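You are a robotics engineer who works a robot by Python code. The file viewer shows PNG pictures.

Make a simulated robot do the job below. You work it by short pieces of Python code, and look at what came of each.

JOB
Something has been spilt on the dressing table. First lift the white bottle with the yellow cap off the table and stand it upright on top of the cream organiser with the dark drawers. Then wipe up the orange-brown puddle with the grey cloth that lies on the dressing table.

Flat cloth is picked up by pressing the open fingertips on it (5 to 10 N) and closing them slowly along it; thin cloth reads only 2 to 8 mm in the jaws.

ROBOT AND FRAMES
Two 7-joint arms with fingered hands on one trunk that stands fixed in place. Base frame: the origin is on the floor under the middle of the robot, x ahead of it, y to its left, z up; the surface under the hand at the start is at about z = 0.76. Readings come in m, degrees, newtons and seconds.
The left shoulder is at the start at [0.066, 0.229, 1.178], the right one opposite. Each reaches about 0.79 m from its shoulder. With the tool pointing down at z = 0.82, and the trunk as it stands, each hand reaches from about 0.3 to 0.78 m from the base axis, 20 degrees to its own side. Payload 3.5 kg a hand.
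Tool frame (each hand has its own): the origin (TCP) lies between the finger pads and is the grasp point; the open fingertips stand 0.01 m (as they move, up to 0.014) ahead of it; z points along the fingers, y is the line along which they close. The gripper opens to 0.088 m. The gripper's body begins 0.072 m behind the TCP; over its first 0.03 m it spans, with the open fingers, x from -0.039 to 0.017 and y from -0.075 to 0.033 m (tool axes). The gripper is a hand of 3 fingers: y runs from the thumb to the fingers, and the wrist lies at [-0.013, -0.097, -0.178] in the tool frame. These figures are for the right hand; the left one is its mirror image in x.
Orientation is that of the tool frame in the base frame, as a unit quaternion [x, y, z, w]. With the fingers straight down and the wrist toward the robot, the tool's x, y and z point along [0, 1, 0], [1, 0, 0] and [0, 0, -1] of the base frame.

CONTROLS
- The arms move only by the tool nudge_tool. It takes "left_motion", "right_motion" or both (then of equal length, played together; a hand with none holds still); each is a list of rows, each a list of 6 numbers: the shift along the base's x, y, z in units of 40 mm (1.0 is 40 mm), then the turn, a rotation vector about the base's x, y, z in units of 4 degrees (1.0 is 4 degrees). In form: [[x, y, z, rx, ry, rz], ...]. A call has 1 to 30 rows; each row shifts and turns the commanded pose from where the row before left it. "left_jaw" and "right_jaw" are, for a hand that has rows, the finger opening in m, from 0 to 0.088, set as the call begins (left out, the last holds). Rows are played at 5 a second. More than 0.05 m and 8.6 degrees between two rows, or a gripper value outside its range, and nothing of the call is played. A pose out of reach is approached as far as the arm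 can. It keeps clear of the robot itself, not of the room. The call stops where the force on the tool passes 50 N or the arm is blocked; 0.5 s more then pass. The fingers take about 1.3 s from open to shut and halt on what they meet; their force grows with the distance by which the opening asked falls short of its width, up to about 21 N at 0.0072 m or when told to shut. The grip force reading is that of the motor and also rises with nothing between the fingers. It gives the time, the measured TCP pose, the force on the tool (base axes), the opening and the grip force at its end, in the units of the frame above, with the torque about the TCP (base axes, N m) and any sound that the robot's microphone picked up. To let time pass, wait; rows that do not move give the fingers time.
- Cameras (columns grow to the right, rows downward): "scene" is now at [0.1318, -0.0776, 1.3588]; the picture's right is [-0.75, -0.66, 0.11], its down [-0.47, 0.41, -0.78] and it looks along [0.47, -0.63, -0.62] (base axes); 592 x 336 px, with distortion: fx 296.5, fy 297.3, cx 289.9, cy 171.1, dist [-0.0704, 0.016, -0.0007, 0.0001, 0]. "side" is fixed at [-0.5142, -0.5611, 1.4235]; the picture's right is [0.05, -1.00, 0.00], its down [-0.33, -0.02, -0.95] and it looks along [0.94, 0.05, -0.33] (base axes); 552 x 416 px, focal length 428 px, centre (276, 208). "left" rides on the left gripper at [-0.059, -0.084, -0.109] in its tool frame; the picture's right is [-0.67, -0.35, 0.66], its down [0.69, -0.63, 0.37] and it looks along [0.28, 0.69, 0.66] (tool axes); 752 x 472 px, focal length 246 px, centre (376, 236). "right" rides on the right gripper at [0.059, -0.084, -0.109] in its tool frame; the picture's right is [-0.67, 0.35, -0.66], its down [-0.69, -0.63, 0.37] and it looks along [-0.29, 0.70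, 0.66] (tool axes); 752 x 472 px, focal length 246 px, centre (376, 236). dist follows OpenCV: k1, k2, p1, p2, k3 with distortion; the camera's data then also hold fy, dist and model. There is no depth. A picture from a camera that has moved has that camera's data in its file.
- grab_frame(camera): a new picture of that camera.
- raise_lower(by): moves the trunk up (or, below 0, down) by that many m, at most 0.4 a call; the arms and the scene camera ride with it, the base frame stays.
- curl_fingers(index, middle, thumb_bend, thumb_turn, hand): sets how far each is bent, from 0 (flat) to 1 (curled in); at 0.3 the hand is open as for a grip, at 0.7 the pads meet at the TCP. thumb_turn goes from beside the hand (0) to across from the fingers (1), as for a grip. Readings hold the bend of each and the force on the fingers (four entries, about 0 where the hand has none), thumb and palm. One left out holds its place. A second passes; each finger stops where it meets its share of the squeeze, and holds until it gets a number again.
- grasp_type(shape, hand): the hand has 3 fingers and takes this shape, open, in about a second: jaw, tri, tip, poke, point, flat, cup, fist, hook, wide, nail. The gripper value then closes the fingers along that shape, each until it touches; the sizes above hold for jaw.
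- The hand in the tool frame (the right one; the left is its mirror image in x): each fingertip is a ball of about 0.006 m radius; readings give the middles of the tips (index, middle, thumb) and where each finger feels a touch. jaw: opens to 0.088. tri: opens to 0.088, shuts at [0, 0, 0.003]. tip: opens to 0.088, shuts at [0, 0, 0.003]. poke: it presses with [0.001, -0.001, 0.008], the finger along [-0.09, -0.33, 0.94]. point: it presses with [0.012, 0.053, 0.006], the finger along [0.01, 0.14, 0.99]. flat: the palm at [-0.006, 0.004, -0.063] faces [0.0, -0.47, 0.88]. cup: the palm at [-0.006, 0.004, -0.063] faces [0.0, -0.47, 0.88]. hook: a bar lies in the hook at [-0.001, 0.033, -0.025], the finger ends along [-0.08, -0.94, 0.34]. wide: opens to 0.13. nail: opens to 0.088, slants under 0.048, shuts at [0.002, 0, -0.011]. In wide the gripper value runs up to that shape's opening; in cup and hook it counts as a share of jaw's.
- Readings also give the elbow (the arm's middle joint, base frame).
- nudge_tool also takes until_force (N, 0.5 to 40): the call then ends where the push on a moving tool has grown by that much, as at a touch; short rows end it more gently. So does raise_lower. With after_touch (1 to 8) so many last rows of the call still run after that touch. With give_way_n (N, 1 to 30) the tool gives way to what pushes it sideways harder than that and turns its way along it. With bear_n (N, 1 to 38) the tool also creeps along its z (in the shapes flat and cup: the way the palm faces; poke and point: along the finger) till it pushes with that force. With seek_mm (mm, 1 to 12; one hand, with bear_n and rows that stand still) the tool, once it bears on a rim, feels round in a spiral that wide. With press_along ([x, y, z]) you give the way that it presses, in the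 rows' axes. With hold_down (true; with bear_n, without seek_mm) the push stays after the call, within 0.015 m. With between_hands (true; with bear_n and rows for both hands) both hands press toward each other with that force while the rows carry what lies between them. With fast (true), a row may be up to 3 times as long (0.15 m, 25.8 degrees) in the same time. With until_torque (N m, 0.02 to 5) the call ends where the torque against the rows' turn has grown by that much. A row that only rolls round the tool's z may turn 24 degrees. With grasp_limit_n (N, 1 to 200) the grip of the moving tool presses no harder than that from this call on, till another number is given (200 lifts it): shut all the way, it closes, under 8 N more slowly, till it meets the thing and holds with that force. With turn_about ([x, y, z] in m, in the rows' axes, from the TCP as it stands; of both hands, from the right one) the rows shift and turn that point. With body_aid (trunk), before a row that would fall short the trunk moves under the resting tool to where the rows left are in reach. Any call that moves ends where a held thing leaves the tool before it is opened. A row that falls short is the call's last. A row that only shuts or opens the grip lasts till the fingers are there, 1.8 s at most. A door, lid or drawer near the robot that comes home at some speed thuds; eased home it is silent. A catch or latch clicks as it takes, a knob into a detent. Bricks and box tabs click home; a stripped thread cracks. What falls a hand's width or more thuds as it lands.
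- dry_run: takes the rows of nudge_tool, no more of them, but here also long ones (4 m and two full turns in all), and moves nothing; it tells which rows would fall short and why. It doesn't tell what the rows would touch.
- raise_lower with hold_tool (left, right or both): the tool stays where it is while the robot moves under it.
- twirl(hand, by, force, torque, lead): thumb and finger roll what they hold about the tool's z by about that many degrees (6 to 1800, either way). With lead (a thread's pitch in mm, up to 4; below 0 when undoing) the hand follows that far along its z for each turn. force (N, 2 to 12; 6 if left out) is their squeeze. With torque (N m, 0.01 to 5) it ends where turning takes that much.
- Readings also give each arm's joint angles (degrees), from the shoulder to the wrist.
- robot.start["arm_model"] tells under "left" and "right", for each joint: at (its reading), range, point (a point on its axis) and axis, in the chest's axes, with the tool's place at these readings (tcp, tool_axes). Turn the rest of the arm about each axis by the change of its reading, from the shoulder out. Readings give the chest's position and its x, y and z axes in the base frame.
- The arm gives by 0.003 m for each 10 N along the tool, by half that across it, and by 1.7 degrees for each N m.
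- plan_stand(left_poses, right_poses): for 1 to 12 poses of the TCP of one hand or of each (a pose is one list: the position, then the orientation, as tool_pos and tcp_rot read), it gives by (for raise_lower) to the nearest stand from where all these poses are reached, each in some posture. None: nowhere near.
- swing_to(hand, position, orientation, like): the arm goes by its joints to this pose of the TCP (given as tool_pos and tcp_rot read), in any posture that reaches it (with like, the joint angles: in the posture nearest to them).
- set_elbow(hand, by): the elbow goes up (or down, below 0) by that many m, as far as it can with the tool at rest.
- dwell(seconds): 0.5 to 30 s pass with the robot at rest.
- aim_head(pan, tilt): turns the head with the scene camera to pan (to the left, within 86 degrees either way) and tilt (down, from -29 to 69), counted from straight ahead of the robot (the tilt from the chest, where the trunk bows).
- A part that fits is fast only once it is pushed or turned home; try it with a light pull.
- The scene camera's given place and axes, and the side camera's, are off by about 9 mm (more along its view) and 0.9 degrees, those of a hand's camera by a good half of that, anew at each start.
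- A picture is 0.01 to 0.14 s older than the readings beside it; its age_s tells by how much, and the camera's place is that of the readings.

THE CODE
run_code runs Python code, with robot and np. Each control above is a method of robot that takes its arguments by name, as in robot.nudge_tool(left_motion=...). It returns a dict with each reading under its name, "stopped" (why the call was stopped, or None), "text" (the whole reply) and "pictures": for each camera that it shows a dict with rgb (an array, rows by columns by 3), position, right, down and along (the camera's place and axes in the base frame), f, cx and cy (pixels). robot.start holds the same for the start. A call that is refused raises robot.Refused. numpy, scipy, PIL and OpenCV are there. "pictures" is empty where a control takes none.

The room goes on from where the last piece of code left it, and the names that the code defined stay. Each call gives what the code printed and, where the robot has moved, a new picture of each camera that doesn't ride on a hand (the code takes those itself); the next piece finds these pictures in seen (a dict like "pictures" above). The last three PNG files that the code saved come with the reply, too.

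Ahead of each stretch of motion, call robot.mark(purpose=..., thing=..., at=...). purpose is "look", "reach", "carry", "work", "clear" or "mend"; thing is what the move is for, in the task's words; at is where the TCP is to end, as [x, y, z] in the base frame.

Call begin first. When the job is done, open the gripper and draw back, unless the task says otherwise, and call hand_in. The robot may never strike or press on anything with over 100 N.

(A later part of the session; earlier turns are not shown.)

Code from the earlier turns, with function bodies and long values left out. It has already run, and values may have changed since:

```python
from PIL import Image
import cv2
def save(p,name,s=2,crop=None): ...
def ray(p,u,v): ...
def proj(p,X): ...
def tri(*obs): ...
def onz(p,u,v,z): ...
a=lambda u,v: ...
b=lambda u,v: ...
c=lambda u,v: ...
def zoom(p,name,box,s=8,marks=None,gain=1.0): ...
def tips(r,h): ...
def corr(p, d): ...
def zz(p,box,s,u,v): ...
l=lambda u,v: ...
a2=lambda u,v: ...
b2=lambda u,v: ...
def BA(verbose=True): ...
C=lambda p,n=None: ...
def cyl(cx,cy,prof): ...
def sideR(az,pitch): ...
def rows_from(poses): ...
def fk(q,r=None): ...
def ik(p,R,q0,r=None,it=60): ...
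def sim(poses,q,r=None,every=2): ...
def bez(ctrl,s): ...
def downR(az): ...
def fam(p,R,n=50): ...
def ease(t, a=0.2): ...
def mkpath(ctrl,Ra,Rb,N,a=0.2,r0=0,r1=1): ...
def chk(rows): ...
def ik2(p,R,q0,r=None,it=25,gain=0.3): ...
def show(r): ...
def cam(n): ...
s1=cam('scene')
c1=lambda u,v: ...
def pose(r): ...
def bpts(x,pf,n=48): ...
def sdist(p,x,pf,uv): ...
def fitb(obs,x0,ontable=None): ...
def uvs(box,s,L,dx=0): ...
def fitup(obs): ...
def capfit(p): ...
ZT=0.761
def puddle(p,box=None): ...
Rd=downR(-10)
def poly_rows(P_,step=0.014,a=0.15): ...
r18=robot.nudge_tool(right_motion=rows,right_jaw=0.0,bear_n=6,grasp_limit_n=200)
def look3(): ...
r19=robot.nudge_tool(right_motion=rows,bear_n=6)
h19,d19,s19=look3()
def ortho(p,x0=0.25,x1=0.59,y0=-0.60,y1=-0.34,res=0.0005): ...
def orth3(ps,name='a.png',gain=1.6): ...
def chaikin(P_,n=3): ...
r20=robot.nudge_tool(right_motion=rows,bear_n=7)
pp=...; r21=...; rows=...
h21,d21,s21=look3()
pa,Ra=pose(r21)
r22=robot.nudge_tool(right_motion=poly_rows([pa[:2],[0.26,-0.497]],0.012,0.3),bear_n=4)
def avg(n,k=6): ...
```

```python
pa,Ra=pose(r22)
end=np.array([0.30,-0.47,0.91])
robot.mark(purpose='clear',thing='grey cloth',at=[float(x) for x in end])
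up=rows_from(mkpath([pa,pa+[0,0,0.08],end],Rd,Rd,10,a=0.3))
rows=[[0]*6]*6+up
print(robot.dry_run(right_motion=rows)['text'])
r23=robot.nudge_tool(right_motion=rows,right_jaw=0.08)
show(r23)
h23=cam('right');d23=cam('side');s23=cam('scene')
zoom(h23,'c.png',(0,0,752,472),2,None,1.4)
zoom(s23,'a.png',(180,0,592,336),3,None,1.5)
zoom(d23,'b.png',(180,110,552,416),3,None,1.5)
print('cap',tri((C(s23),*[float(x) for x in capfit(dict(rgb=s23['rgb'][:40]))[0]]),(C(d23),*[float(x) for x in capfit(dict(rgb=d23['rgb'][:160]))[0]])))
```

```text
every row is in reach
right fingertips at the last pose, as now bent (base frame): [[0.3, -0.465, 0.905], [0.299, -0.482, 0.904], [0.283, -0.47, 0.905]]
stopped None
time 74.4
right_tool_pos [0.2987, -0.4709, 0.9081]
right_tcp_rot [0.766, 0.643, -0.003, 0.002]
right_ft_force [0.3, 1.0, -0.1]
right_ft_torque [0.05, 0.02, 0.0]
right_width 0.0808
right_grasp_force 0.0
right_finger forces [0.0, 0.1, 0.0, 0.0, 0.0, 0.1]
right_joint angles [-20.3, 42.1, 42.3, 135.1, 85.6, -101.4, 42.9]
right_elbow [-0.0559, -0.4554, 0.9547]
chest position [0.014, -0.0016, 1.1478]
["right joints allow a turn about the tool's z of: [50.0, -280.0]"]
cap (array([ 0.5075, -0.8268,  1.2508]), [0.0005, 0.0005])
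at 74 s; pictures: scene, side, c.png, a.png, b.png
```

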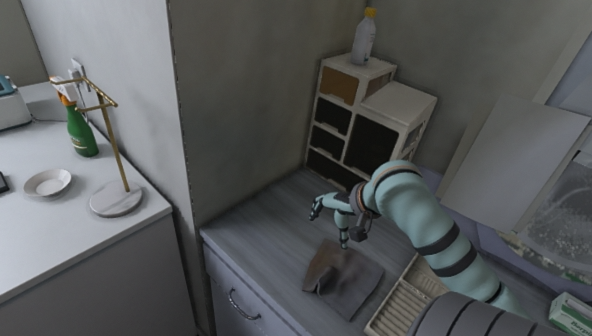

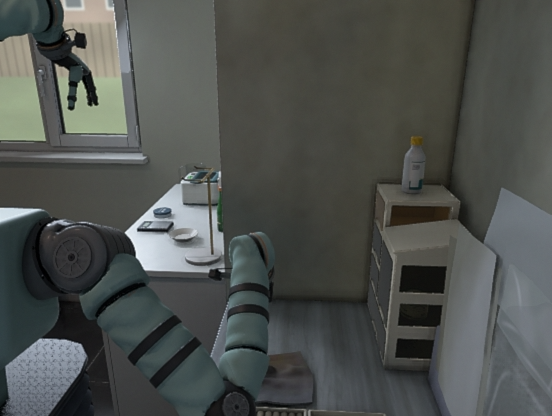

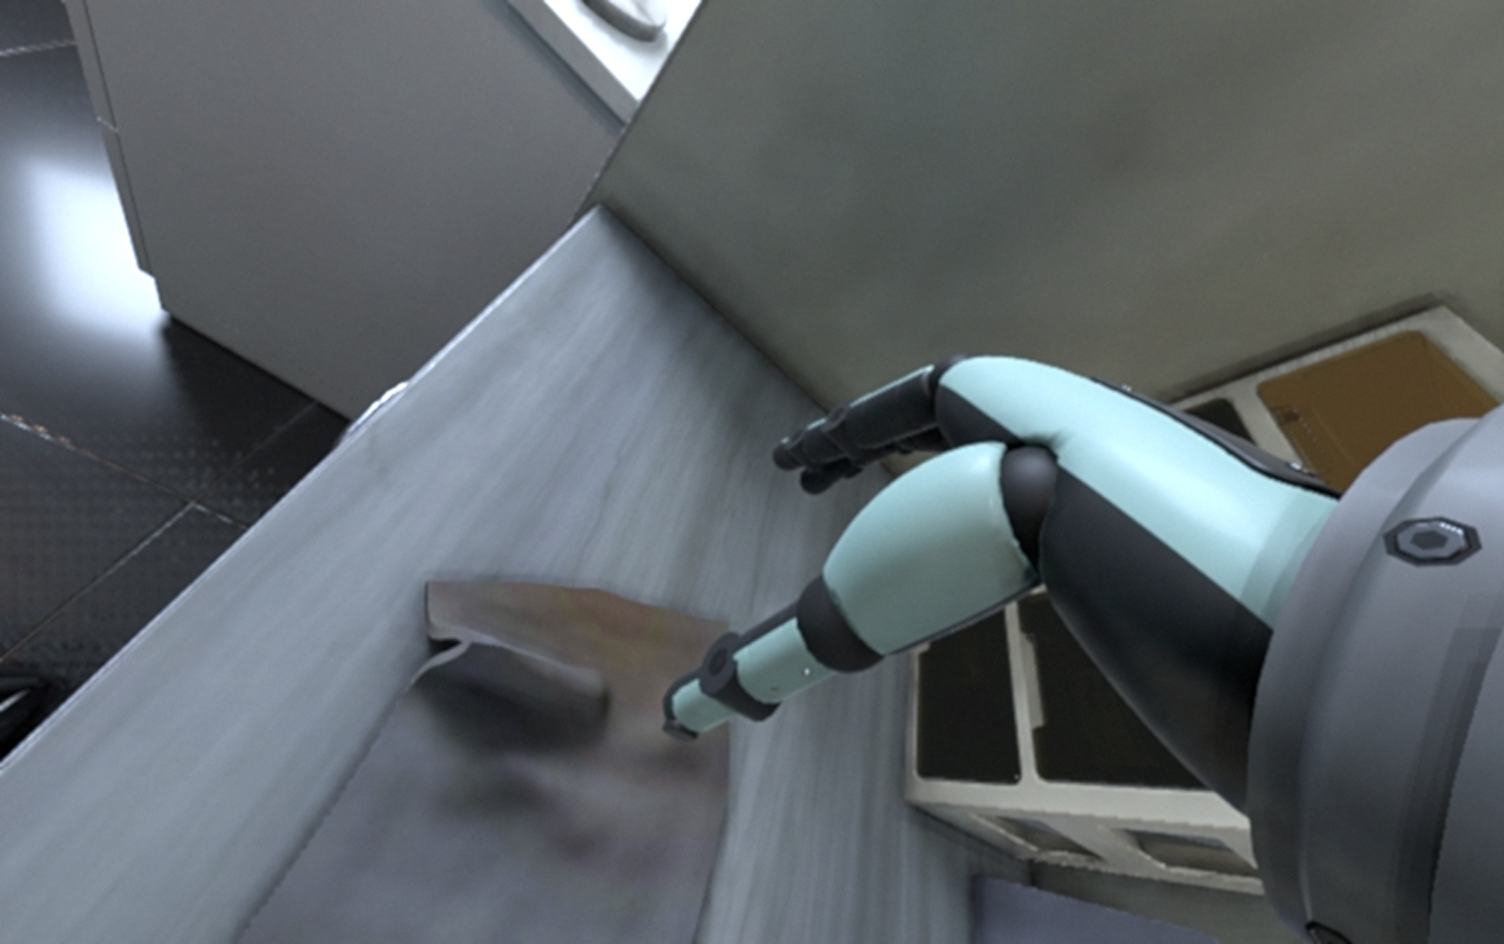

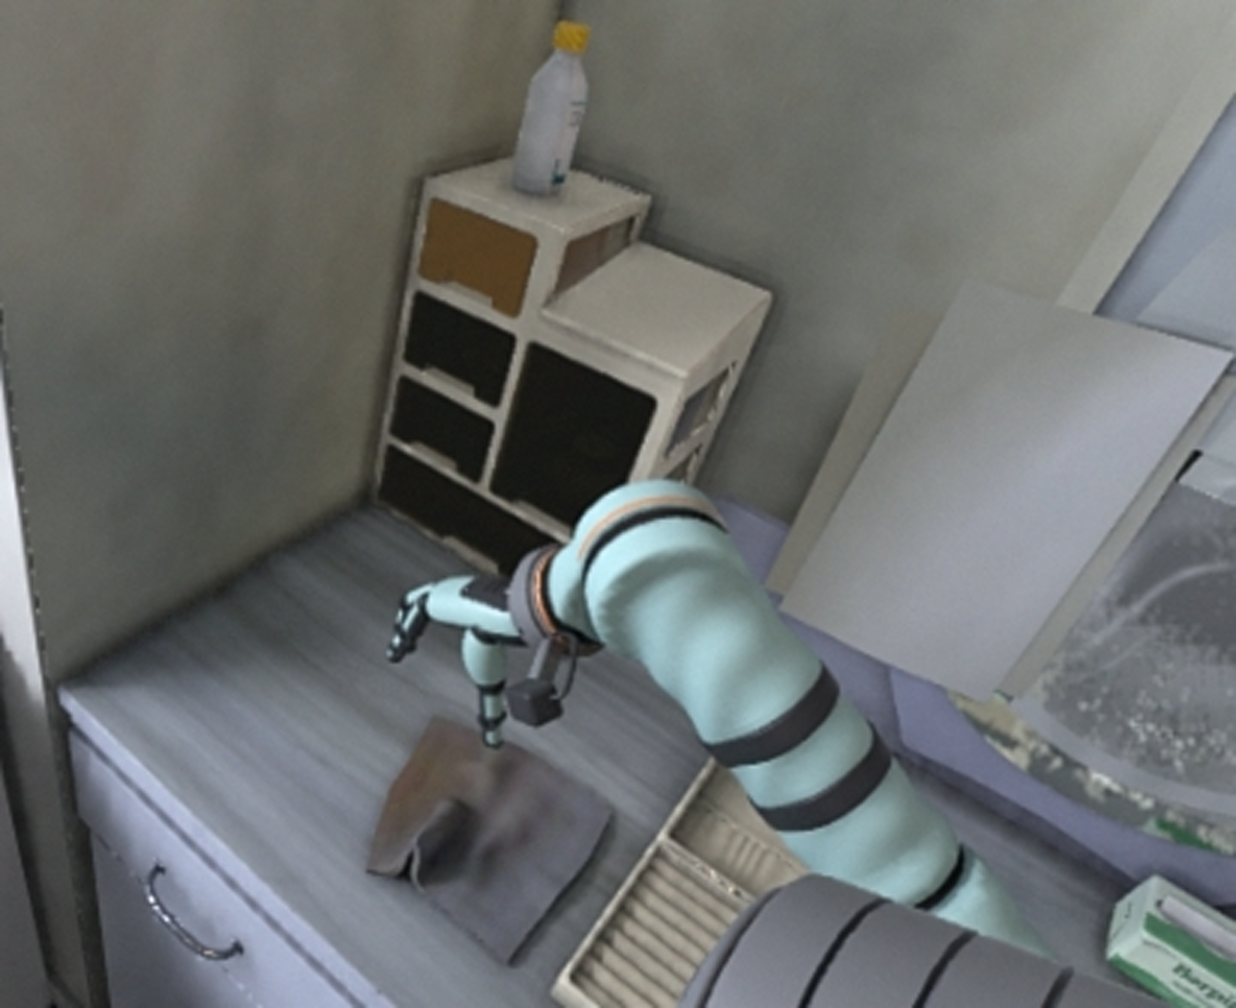

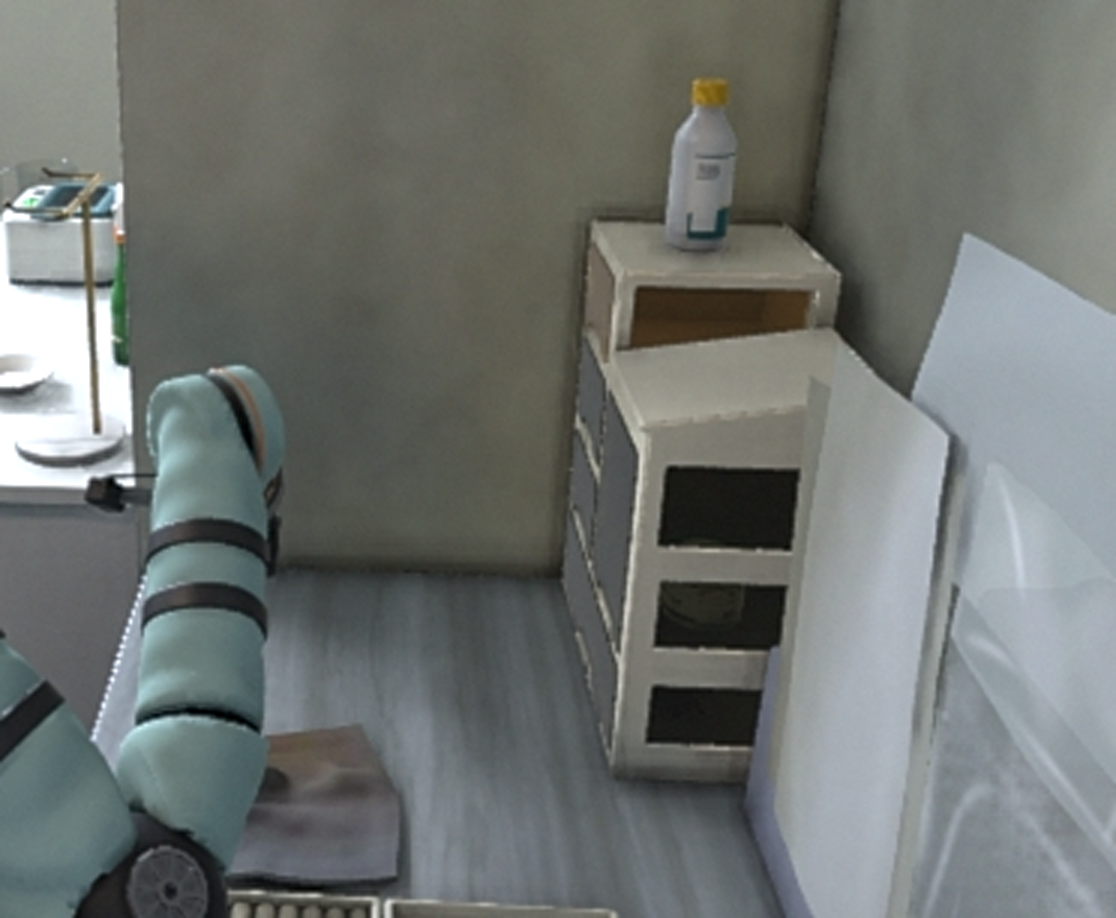

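Request:
hand_in()

```text
Handed in.
```

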